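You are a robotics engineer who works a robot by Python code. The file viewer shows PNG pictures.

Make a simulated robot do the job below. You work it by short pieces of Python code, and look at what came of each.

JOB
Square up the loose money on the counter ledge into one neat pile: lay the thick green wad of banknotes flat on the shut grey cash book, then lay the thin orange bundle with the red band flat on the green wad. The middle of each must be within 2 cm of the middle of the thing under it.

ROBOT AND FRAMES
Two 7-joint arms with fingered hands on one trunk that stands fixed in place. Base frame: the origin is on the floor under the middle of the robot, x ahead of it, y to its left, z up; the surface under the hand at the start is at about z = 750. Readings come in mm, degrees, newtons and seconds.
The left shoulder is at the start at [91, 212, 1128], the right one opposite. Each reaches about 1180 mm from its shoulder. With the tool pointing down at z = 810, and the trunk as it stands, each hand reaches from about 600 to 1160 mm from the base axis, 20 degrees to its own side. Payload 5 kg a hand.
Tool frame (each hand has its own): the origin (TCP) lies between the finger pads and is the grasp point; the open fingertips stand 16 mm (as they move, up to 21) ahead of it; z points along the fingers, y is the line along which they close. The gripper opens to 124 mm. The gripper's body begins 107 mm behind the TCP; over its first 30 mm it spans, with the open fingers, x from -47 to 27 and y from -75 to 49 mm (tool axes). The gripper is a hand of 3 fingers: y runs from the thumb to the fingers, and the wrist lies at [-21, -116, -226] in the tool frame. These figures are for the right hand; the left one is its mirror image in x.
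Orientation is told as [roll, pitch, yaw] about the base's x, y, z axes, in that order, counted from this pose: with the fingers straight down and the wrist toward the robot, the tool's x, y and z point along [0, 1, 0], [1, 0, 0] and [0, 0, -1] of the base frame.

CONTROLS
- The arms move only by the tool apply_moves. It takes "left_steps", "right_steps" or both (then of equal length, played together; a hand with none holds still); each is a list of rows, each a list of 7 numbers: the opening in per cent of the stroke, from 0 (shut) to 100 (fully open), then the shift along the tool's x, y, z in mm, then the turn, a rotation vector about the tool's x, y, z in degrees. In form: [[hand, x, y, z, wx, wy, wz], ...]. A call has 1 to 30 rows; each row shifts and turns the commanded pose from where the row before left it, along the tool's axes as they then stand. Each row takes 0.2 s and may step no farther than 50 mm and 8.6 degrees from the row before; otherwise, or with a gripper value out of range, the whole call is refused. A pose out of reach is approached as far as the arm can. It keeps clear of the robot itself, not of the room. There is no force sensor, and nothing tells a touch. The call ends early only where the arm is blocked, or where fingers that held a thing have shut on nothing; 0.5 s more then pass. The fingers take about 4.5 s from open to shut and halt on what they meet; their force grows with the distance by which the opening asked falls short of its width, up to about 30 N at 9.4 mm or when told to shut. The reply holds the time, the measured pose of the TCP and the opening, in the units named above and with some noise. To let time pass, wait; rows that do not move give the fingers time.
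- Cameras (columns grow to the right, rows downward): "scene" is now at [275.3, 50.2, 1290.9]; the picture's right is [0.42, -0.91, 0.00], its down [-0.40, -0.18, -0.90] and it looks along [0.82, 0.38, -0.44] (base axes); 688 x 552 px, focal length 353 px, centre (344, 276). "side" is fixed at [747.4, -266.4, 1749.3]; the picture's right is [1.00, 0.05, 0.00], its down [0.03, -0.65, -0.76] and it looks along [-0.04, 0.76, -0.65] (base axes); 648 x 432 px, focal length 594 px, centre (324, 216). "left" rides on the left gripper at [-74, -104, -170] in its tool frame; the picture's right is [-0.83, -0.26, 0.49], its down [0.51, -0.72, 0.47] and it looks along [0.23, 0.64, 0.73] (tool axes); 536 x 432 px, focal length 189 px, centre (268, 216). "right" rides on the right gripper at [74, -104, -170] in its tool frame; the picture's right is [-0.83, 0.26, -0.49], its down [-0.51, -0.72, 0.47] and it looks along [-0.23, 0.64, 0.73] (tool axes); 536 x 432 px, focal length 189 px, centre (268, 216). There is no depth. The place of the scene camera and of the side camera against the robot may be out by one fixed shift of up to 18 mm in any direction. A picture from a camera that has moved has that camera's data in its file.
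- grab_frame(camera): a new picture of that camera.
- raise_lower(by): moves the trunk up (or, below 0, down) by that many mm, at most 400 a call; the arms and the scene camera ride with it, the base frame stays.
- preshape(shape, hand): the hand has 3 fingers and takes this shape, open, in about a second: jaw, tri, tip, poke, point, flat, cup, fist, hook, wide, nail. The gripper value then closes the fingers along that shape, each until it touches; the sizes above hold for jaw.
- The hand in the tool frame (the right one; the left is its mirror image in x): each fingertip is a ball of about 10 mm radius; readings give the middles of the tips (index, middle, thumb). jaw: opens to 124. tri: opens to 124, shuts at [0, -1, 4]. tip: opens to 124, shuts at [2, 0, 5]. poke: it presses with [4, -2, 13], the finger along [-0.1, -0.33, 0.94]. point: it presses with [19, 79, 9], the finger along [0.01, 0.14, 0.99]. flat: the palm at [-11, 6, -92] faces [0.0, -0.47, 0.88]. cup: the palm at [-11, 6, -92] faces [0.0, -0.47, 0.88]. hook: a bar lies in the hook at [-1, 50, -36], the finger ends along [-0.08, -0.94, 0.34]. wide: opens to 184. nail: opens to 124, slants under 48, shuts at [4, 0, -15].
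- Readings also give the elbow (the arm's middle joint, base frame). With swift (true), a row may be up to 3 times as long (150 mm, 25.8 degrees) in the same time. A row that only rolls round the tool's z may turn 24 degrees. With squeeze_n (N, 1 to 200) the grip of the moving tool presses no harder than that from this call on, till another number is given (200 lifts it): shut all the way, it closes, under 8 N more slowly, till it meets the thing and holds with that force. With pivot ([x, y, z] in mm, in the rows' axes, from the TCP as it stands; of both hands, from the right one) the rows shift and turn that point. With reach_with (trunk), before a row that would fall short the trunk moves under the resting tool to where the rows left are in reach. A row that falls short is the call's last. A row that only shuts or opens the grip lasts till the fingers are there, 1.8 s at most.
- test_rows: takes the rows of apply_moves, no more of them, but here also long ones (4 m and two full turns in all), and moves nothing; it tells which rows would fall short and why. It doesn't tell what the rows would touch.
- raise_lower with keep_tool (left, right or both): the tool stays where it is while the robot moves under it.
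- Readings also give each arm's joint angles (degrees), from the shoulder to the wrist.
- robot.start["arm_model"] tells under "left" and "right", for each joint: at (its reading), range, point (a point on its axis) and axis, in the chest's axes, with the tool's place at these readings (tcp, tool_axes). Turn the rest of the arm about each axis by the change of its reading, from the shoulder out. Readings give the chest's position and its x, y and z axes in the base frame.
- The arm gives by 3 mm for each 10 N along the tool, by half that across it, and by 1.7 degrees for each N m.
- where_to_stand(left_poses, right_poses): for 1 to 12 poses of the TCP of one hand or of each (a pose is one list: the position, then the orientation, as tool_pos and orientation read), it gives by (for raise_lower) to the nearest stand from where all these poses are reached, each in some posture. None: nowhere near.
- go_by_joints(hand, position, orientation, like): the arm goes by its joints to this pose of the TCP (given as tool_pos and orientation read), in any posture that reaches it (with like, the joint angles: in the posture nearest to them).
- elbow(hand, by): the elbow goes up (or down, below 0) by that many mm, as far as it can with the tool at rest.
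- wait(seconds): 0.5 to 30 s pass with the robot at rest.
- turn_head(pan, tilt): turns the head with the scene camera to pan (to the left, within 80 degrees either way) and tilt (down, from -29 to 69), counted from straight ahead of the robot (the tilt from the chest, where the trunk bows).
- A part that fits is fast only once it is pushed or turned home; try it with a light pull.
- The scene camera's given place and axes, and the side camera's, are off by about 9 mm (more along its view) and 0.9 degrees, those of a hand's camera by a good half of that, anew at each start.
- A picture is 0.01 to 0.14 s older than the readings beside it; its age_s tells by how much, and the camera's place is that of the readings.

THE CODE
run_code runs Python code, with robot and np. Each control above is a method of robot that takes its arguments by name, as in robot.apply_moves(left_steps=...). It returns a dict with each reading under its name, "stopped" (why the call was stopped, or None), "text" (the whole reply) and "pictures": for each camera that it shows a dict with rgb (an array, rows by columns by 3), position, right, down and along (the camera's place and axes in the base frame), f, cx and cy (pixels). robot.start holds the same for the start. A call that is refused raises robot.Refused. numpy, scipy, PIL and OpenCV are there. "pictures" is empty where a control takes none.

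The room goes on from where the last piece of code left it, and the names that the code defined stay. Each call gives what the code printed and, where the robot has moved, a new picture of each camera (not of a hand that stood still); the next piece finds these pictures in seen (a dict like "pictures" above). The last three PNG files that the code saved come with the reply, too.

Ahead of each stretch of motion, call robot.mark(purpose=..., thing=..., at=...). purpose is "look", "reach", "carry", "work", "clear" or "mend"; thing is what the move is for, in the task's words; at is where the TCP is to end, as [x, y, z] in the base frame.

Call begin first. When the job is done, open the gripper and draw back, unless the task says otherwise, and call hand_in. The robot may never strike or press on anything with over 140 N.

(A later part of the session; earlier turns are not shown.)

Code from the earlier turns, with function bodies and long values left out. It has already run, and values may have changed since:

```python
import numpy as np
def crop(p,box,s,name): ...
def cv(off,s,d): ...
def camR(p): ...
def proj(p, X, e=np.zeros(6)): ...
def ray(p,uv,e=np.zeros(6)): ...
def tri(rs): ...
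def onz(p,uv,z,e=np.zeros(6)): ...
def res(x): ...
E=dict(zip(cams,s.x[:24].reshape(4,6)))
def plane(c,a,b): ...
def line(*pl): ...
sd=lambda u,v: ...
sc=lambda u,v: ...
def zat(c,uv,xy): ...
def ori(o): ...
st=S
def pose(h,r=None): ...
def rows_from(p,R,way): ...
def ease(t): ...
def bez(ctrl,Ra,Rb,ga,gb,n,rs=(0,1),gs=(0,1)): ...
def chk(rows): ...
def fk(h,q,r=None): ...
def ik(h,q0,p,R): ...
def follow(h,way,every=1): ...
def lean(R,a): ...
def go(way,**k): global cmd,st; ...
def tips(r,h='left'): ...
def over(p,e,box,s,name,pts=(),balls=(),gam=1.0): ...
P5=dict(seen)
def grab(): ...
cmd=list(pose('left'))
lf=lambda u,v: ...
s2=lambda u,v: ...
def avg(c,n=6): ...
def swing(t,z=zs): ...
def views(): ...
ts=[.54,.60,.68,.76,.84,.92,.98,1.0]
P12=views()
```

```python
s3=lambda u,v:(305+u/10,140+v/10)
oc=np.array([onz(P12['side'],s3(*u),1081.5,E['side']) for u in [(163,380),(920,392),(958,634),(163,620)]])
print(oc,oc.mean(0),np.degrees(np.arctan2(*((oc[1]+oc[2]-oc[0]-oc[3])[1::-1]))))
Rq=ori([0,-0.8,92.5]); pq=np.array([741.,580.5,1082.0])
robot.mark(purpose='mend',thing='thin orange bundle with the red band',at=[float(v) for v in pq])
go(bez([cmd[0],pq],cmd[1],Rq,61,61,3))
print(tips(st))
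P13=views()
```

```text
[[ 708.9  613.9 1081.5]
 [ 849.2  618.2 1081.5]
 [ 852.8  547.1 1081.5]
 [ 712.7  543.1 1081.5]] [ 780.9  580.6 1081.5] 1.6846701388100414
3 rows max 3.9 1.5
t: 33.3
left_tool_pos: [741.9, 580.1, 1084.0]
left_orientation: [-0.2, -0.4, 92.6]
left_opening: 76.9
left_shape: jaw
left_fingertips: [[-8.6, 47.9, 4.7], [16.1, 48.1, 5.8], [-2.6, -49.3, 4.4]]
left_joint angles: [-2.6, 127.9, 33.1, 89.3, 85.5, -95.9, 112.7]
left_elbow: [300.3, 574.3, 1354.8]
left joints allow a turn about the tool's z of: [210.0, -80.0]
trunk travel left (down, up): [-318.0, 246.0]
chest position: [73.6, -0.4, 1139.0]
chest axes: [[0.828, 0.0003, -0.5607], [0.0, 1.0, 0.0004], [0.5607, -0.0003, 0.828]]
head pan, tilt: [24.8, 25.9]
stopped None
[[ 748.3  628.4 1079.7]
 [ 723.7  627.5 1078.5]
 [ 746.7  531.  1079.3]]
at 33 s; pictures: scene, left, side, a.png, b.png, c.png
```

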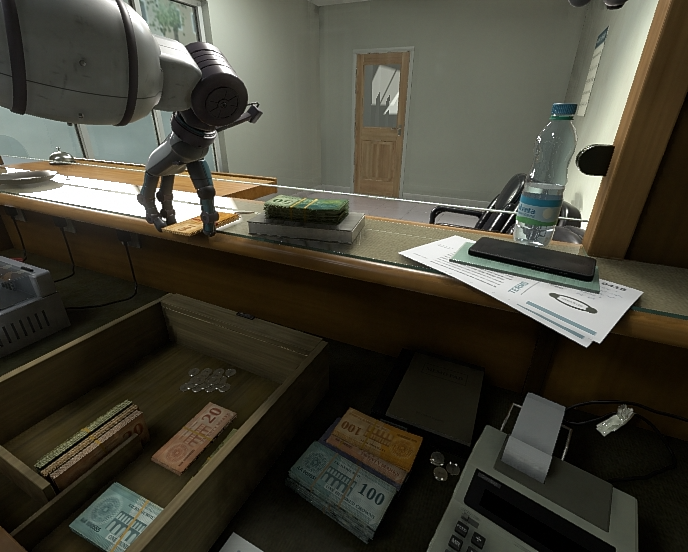

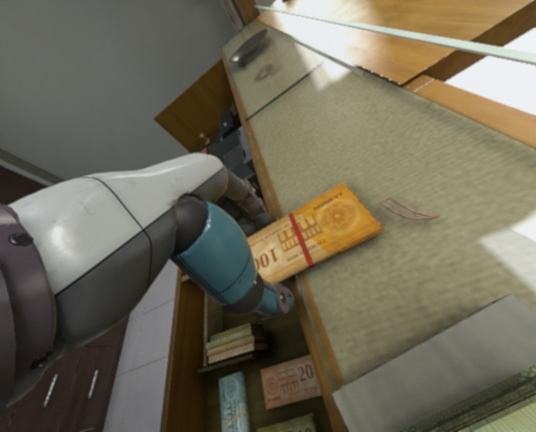

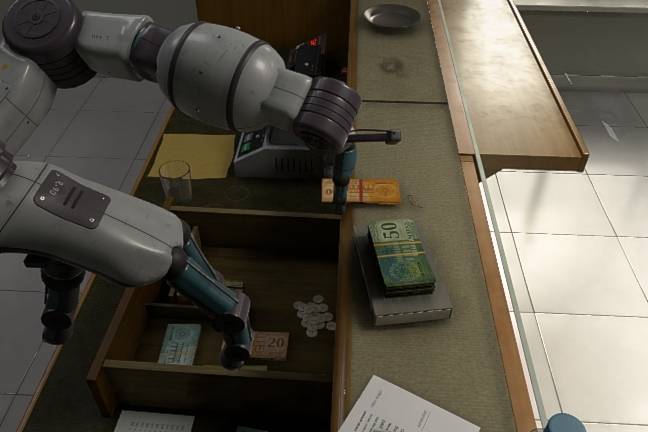

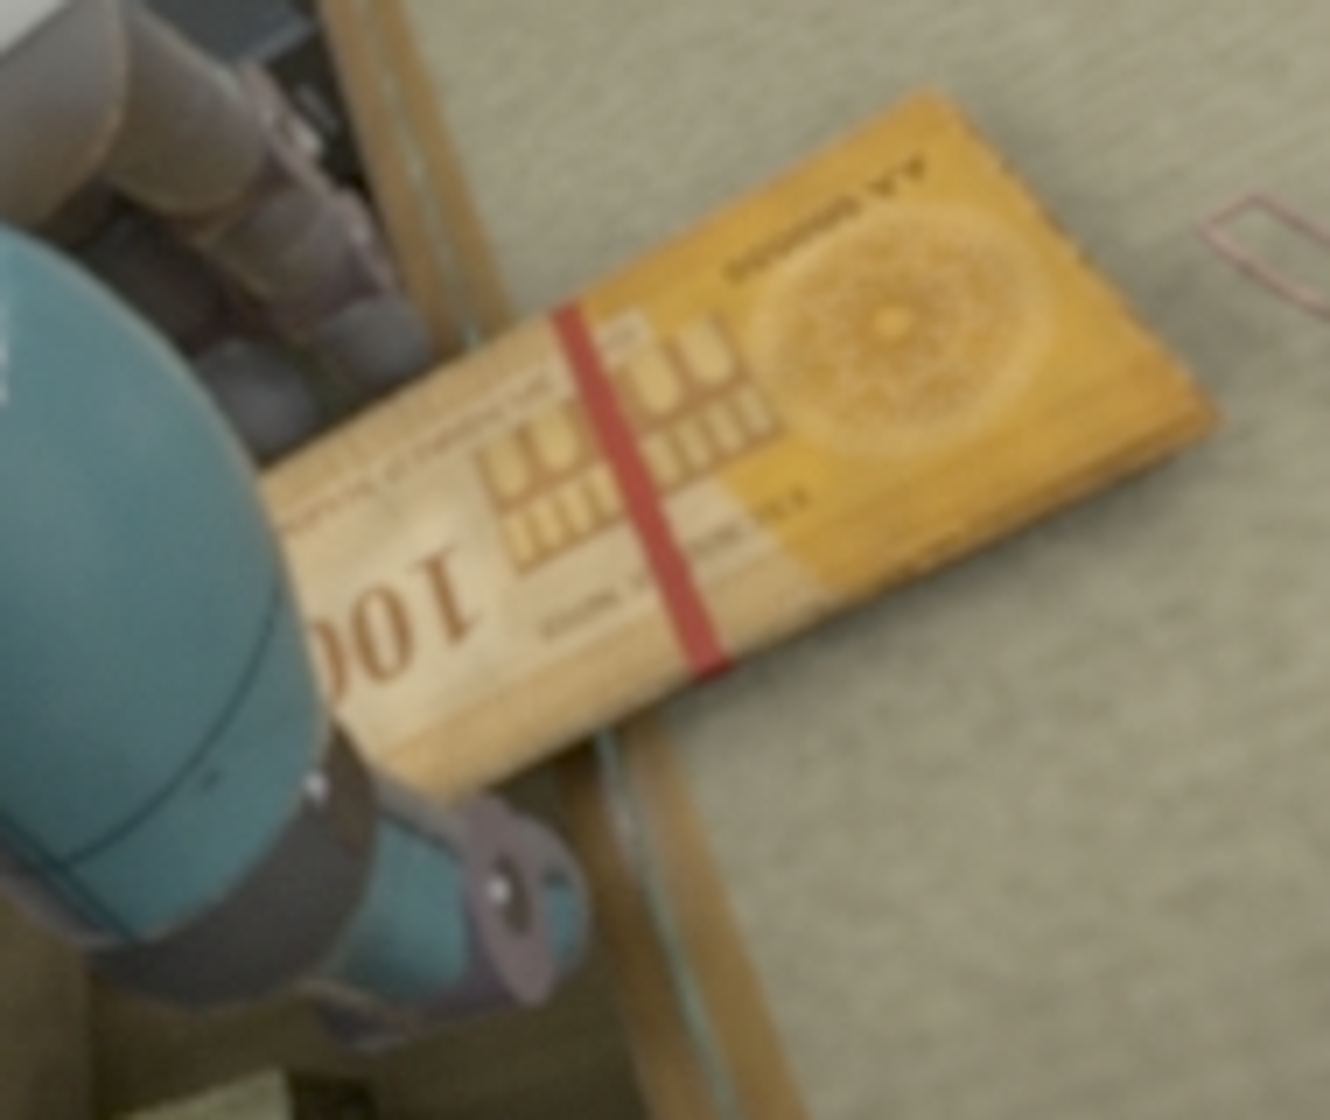

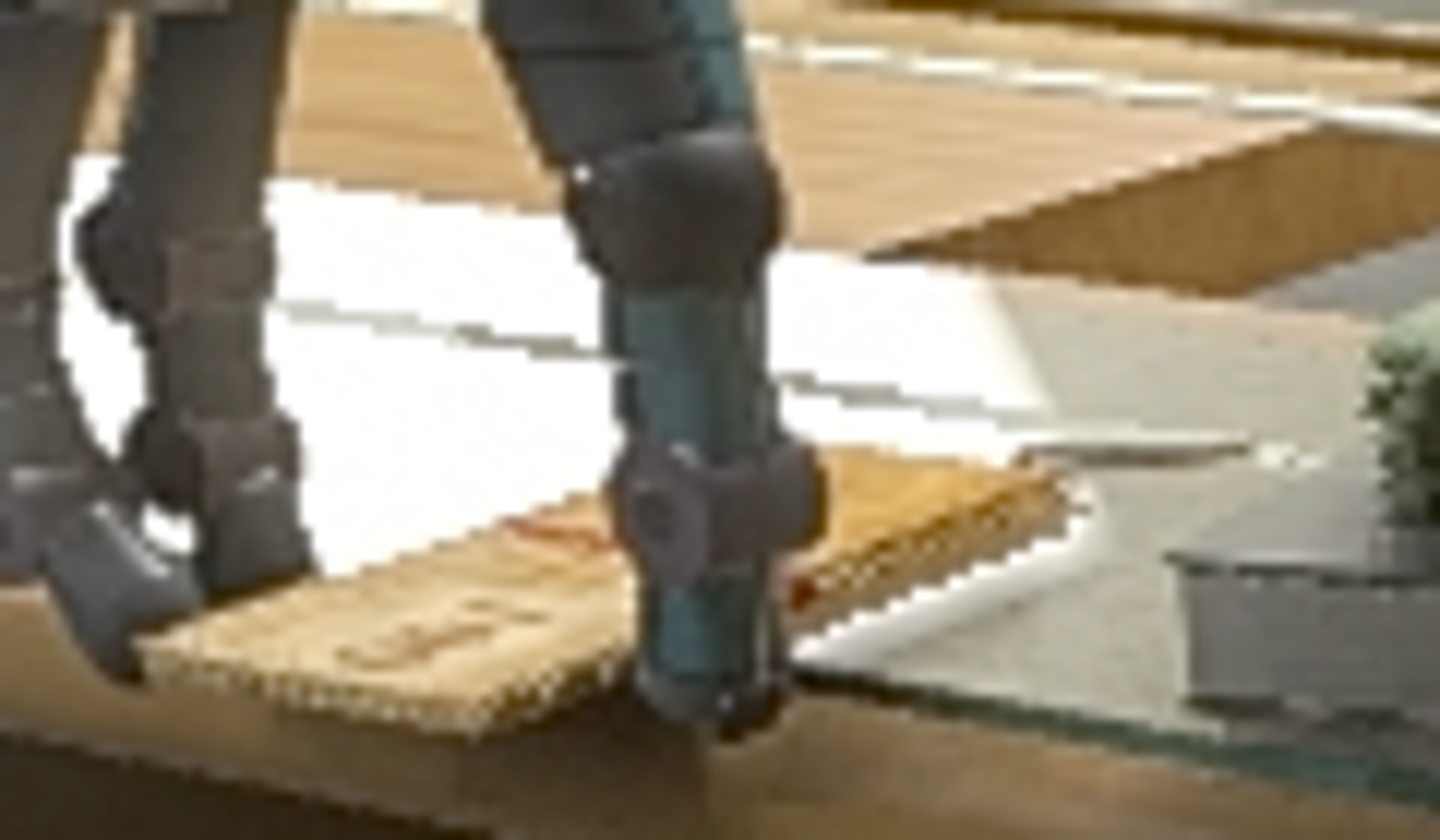

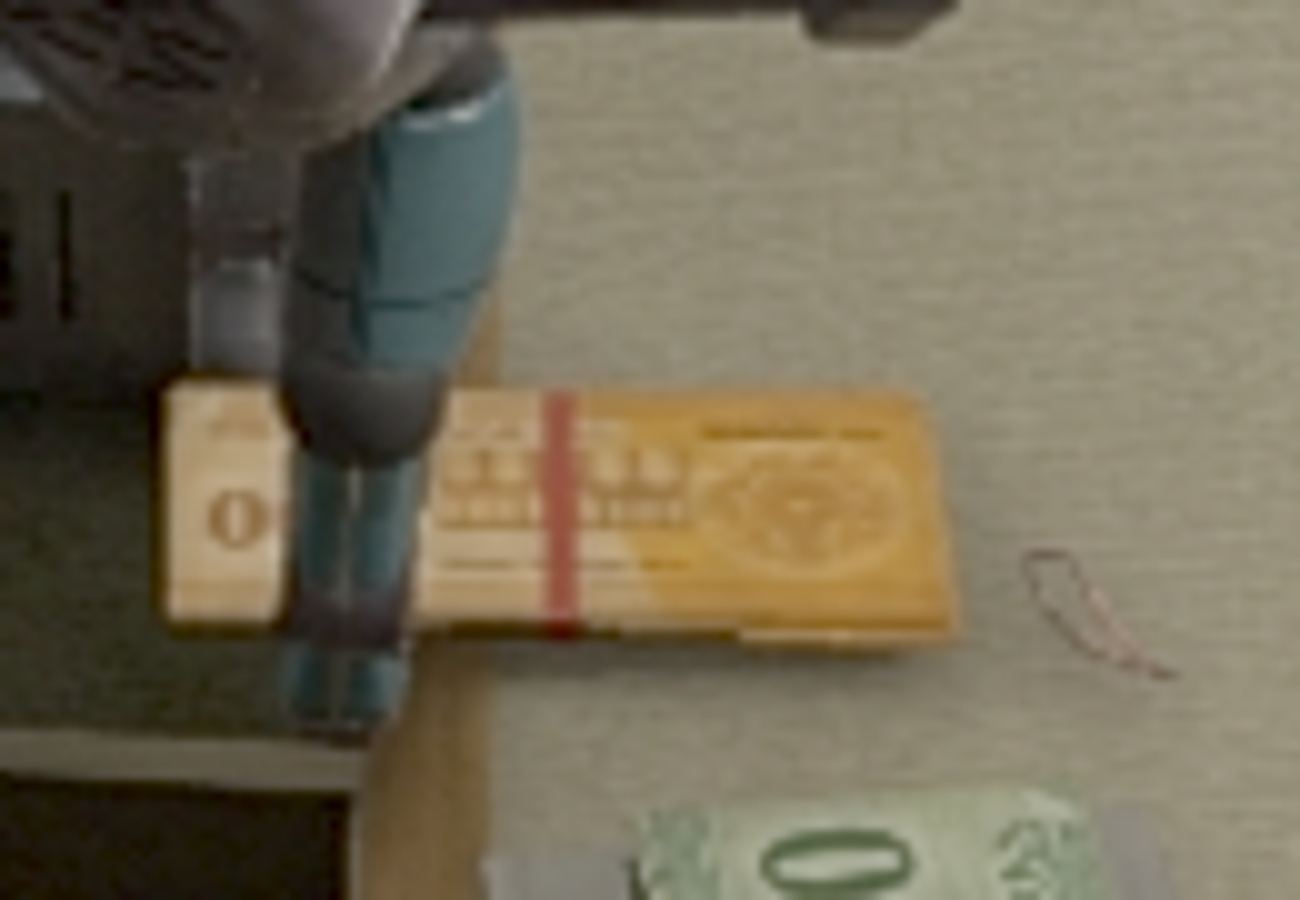

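```python
pq2=pq+[0.5,0.3,1.0]
go([(57,pq2,Rq),(42,pq2,Rq)],squeeze_n=10)
print(tips(st)); st_o=st
P14=views()
```

```text
2 rows max 1.2 0.0
t: 34.4
left_tool_pos: [740.8, 579.7, 1083.2]
left_orientation: [0.1, -1.1, 92.3]
left_opening: 62.1
left_shape: jaw
left_fingertips: [[-9.4, 41.7, 4.8], [16.4, 42.3, 5.1], [-0.5, -39.8, 4.0]]
left_joint angles: [-2.5, 128.0, 32.9, 89.7, 84.9, -96.0, 112.9]
left_elbow: [299.8, 575.7, 1358.1]
left joints allow a turn about the tool's z of: [210.0, -80.0]
trunk travel left (down, up): [-318.0, 246.0]
chest position: [73.7, -0.1, 1138.9]
chest axes: [[0.828, 0.0, -0.5608], [0.0, 1.0, 0.0001], [0.5608, -0.0001, 0.828]]
head pan, tilt: [24.8, 25.9]
stopped None
[[ 748.5  621.8 1079.2]
 [ 722.7  621.4 1078.9]
 [ 742.9  540.  1078.4]]
at 34 s; pictures: scene, left, side, a.png, b.png, c.png
```

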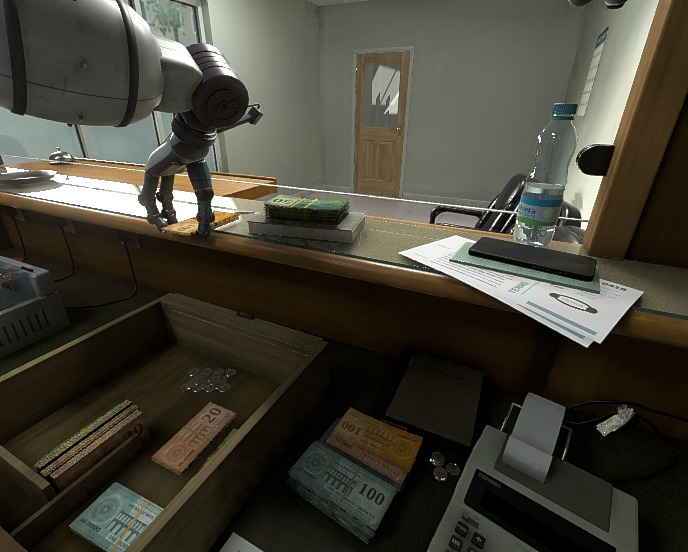

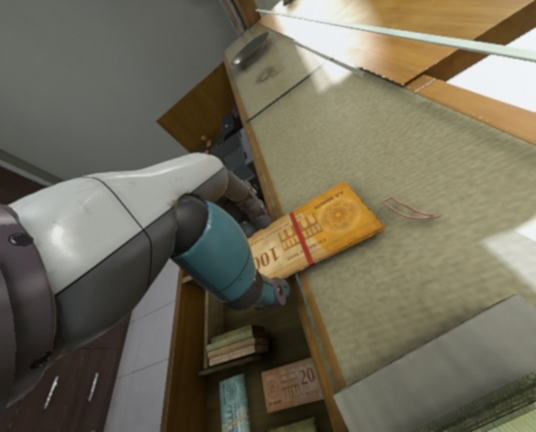

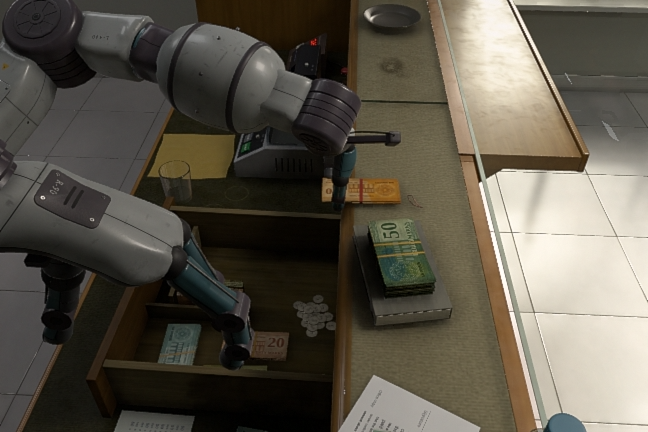

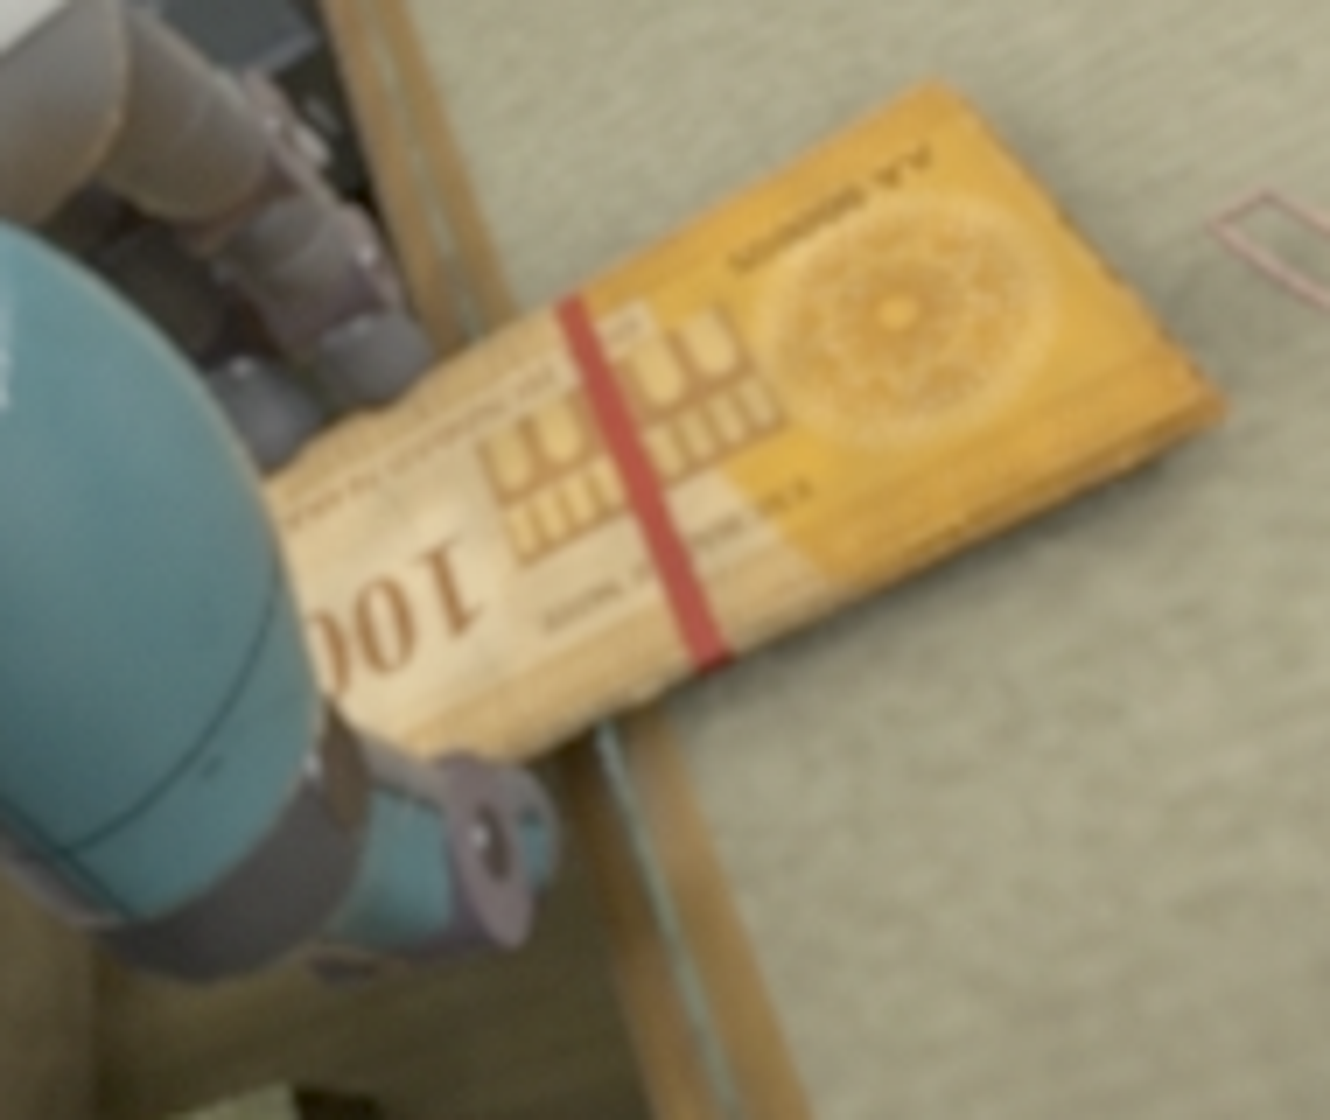

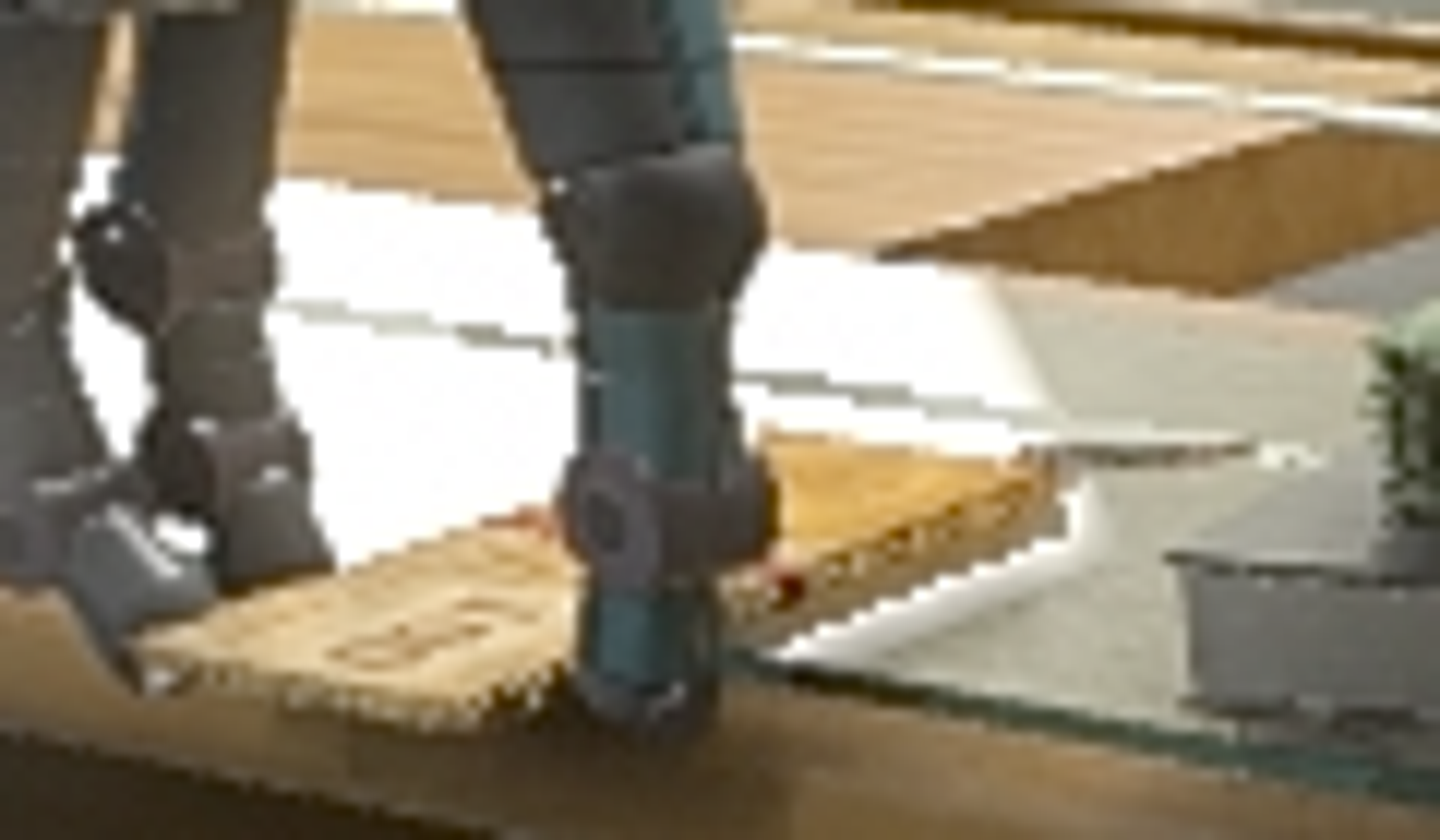

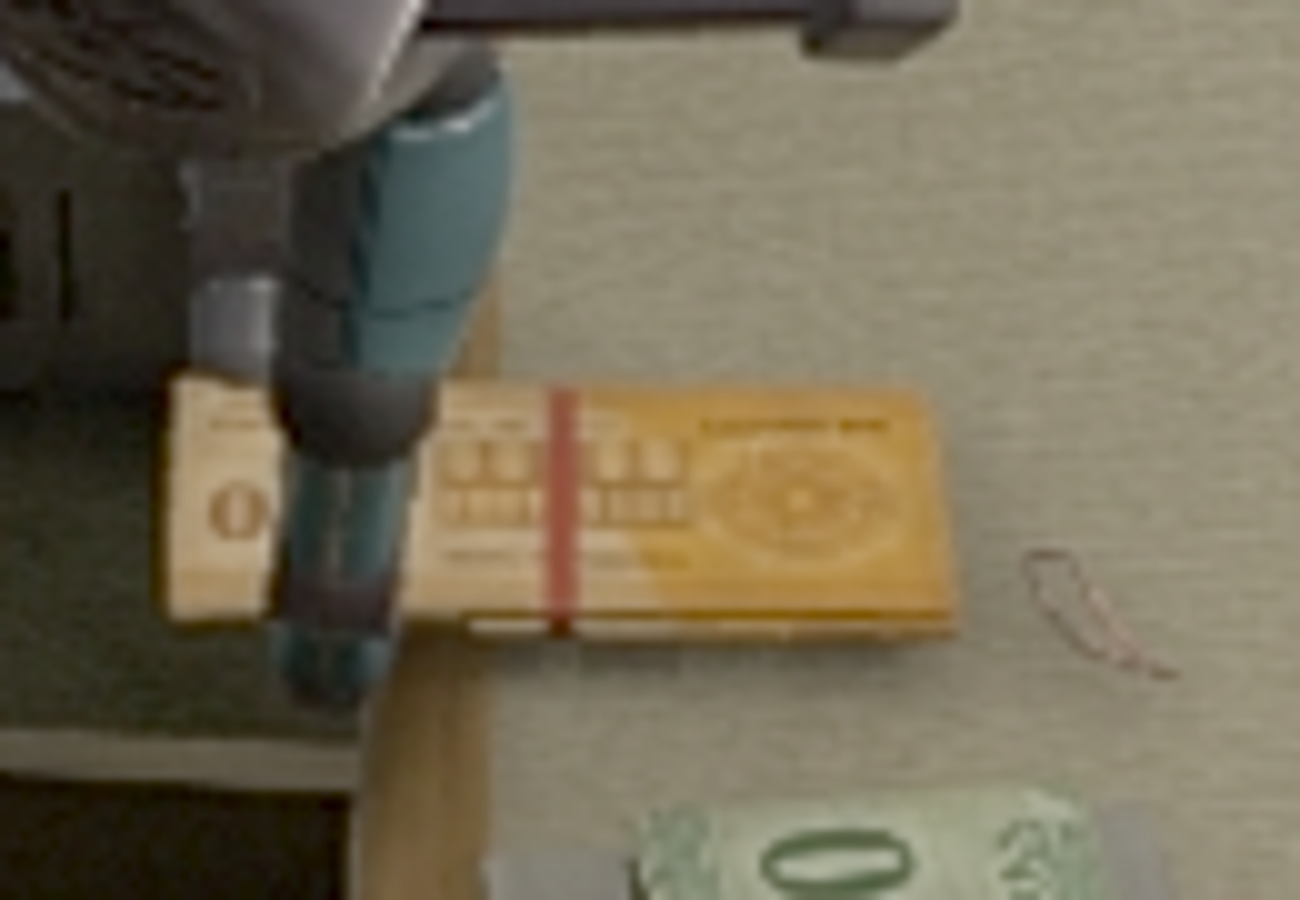

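```python
robot.mark(purpose='carry',thing='thin orange bundle with the red band',at=[835,416,1135])
go([(42,pq2+np.array(d),Rq) for d in [(0,0,2),(0,0,6),(1,0,12),(4,-1,18),(8,-2,23)]])
print(tips(st))
P15=views()
```

```text
5 rows max 6.8 0.0
t: 35.7
left_tool_pos: [749.1, 578.2, 1105.6]
left_orientation: [0.1, -0.8, 92.4]
left_opening: 61.5
left_shape: jaw
left_fingertips: [[-9.4, 41.7, 4.8], [16.4, 42.3, 5.1], [0.2, -40.5, 4.0]]
left_joint angles: [-2.4, 129.5, 33.6, 87.0, 86.3, -96.8, 110.8]
left_elbow: [303.2, 566.5, 1365.2]
left joints allow a turn about the tool's z of: [210.0, -70.0]
trunk travel left (down, up): [-318.0, 246.0]
chest position: [73.9, -0.2, 1138.9]
chest axes: [[0.8279, 0.0001, -0.5609], [-0.0001, 1.0, 0.0002], [0.5609, -0.0001, 0.8279]]
head pan, tilt: [24.8, 25.9]
stopped None
[[ 756.7  620.3 1101.4]
 [ 730.9  619.8 1101.1]
 [ 750.6  537.8 1101. ]]
at 36 s; pictures: scene, left, side, a.png, b.png, c.png
```

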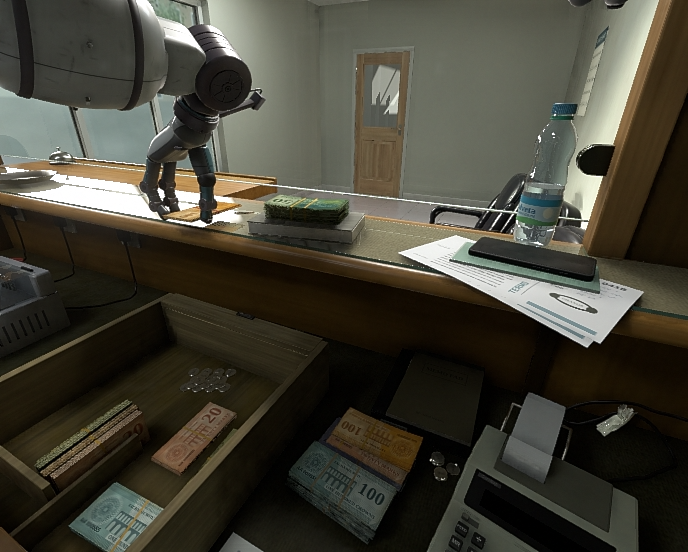

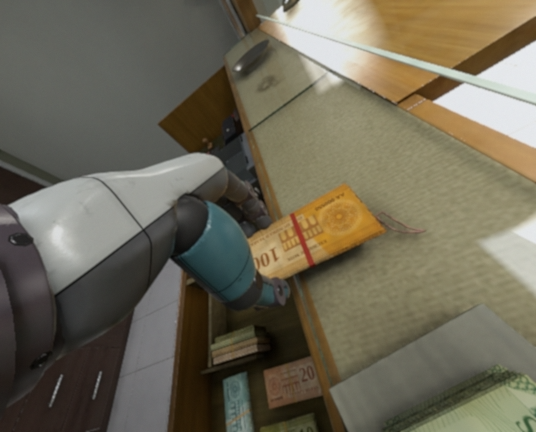

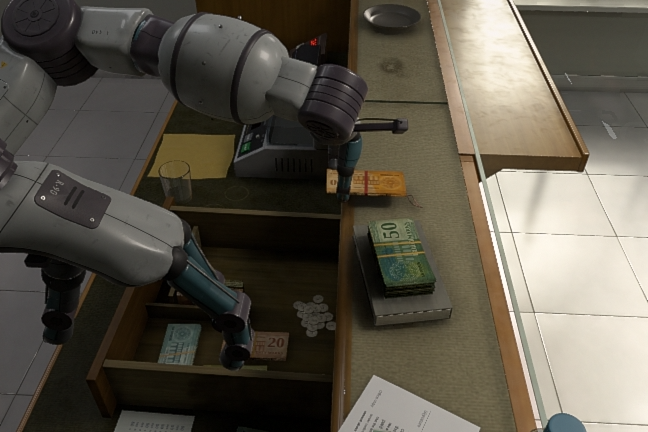

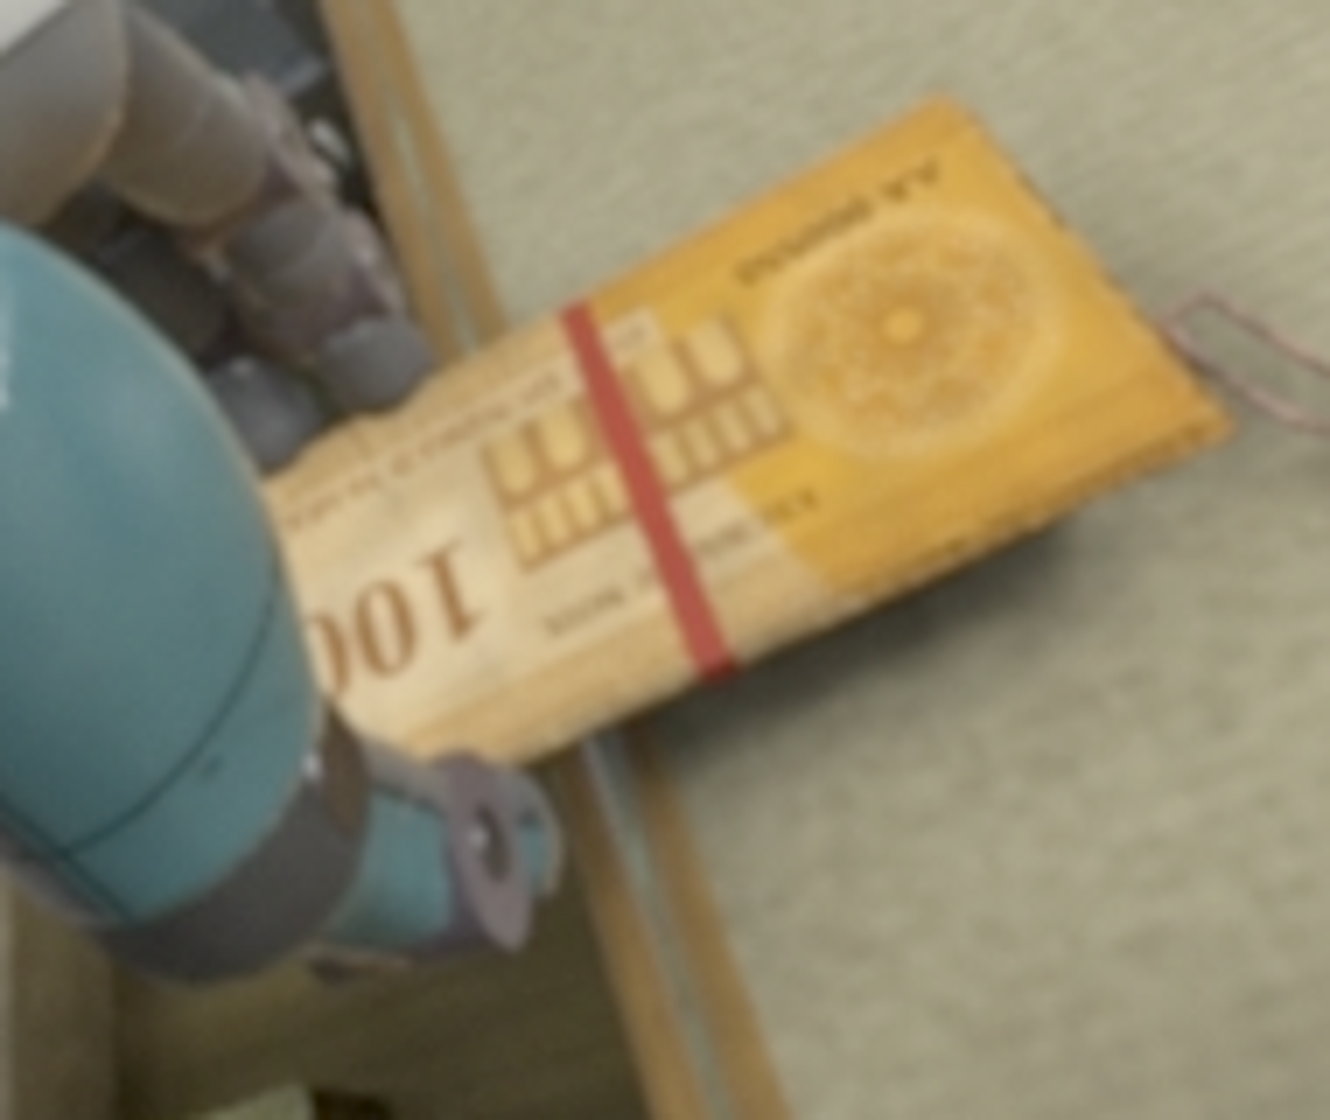

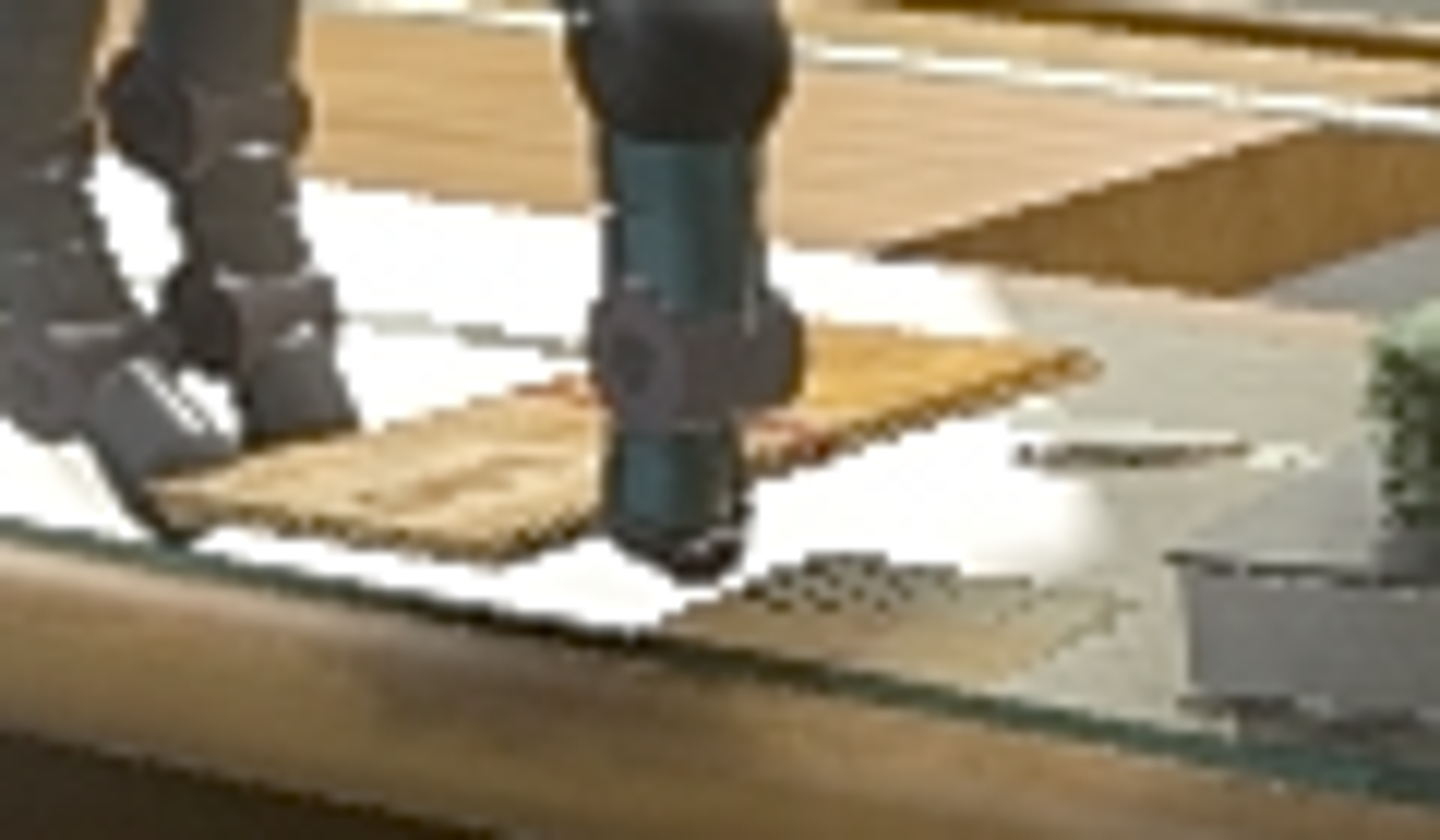

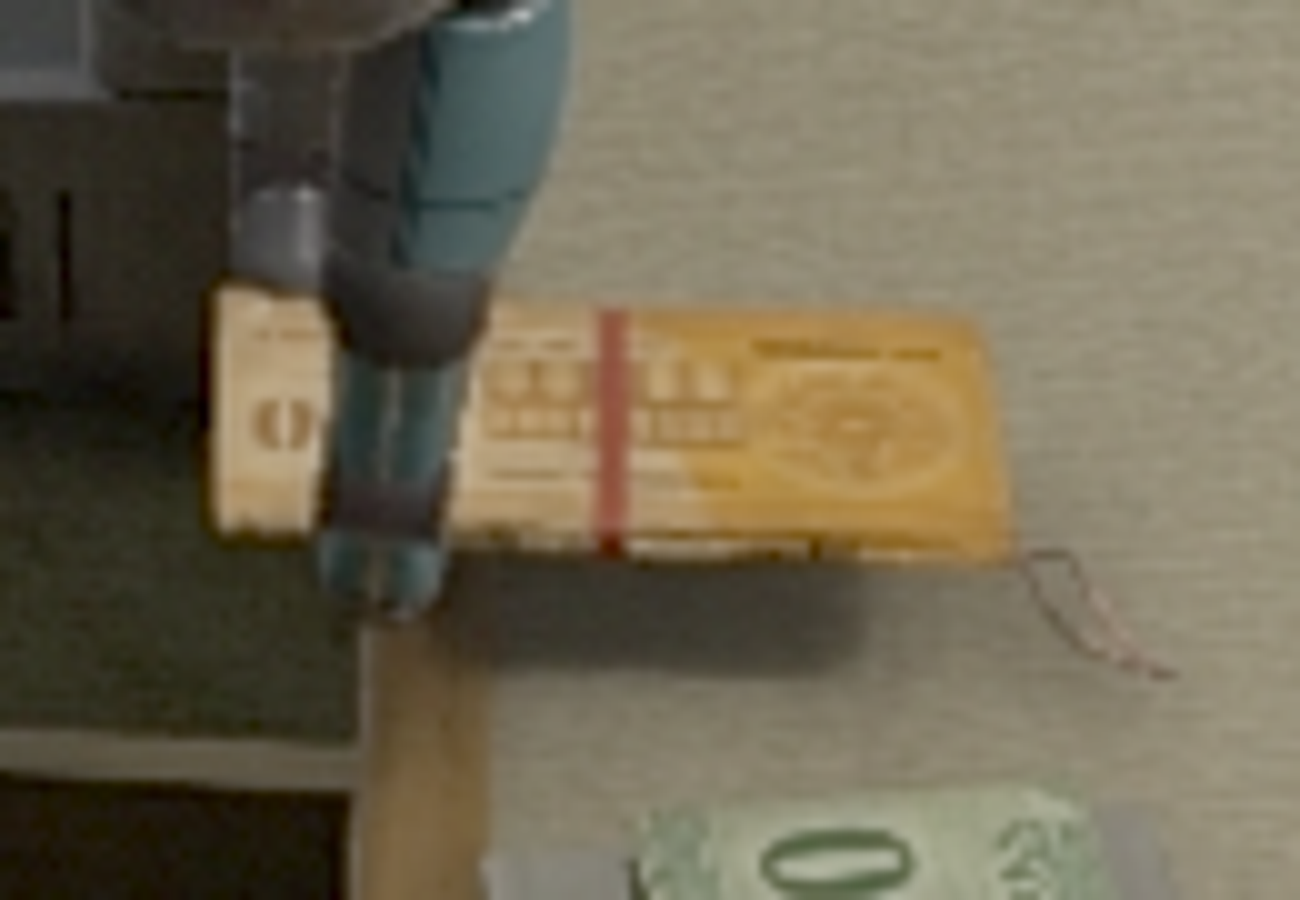

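```python
s4=lambda u,v:(325+u/7,140+v/7)
gc=np.array([onz(P5['side'],s4(*u),1127.3,E['side']) for u in [(302,570),(622,548),(778,990),(425,1020)]])
gm=gc.mean(0); print(gc,gm,np.degrees(np.arctan2(*((gc[0]+gc[1]-gc[2]-gc[3])[1::-1]))))
Rf=ori([-1.5,-0.8,11]); pf=np.r_[gm[:2]+40*Rf[:2,0]+[1.5,0],1152]
a=cmd[0]
w=bez([a,a+[35,-8,45],[830,530,1180],pf+[0,0,25],pf],cmd[1],Rf,42,42,19,rs=(0.03,.92))
print(np.array([x[1] for x in w]))
t=robot.test_rows(left_steps=rows_from(cmd[0],cmd[1],w))['text']; print(t)
def views2(pp=()):
    Q=grab()
    over(Q['left'],E['left'],(200,140,460,340),5,'a.png',pp,[],.7)
    over(Q['scene'],E['scene'],(240,160,380,255),10,'b.png',pp,[],.7)
    over(Q['side'],E['side'],(340,180,470,335),9,'c.png',pp,[],.7)
    return Q
if t.startswith('every'):
    go(w); print(cmd[0],tips(st)); P16=views2(gc)
```

```text
[[ 792.4  441.9 1127.3]
 [ 865.1  453.7 1127.3]
 [ 887.8  317.2 1127.3]
 [ 816.3  305.  1127.3]] [ 840.4  379.5 1127.3] 99.67403806251811
[[ 750.6  578.5 1107.4]
 [ 753.6  577.7 1111.2]
 [ 758.6  575.9 1117. ]
 [ 765.2  572.9 1124.3]
 [ 773.1  567.9 1132.5]
 [ 781.9  560.7 1140.8]
 [ 790.9  550.9 1148.7]
 [ 799.6  538.9 1155.6]
 [ 807.5  525.  1161.2]
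 [ 814.4  509.8 1165.3]
 [ 820.1  494.1 1168. ]
 [ 824.7  478.4 1169.4]
 [ 828.2  463.3 1169.4]
 [ 830.8  449.5 1168.2]
 [ 832.6  437.5 1165.8]
 [ 833.6  427.8 1162.4]
 [ 834.2  421.4 1158. ]
 [ 834.3  418.9 1153.7]
 [ 834.3  418.7 1152. ]]
every row is in reach
left fingertips at the last pose, as now bent (base frame): [[877.0, 418.0, 1147.0], [872.0, 442.0, 1147.0], [795.0, 411.0, 1147.0]]
19 rows max 17.2 7.2
t: 39.8
left_tool_pos: [833.7, 418.9, 1150.6]
left_orientation: [-1.7, -0.5, 11.2]
left_opening: 61.6
left_shape: jaw
left_fingertips: [[-9.4, 41.7, 4.8], [16.4, 42.3, 5.1], [-1.1, -39.5, 4.1]]
left_joint angles: [-6.1, 125.5, 48.7, 89.9, 93.2, -62.2, 42.9]
left_elbow: [300.7, 584.3, 1341.9]
left joints allow a turn about the tool's z of: [120.0, -100.0]
trunk travel left (down, up): [-318.0, 246.0]
chest position: [73.9, 0.0, 1139.2]
chest axes: [[0.828, -0.0001, -0.5608], [0.0, 1.0, 0.0], [0.5608, 0.0, 0.828]]
head pan, tilt: [24.8, 25.9]
stopped None
[ 834.3  418.7 1152. ] [[ 876.5  417.7 1146.4]
 [ 872.1  443.1 1145.4]
 [ 795.2  410.  1146.2]]
at 40 s; pictures: scene, left, side, a.png, b.png, c.png
```

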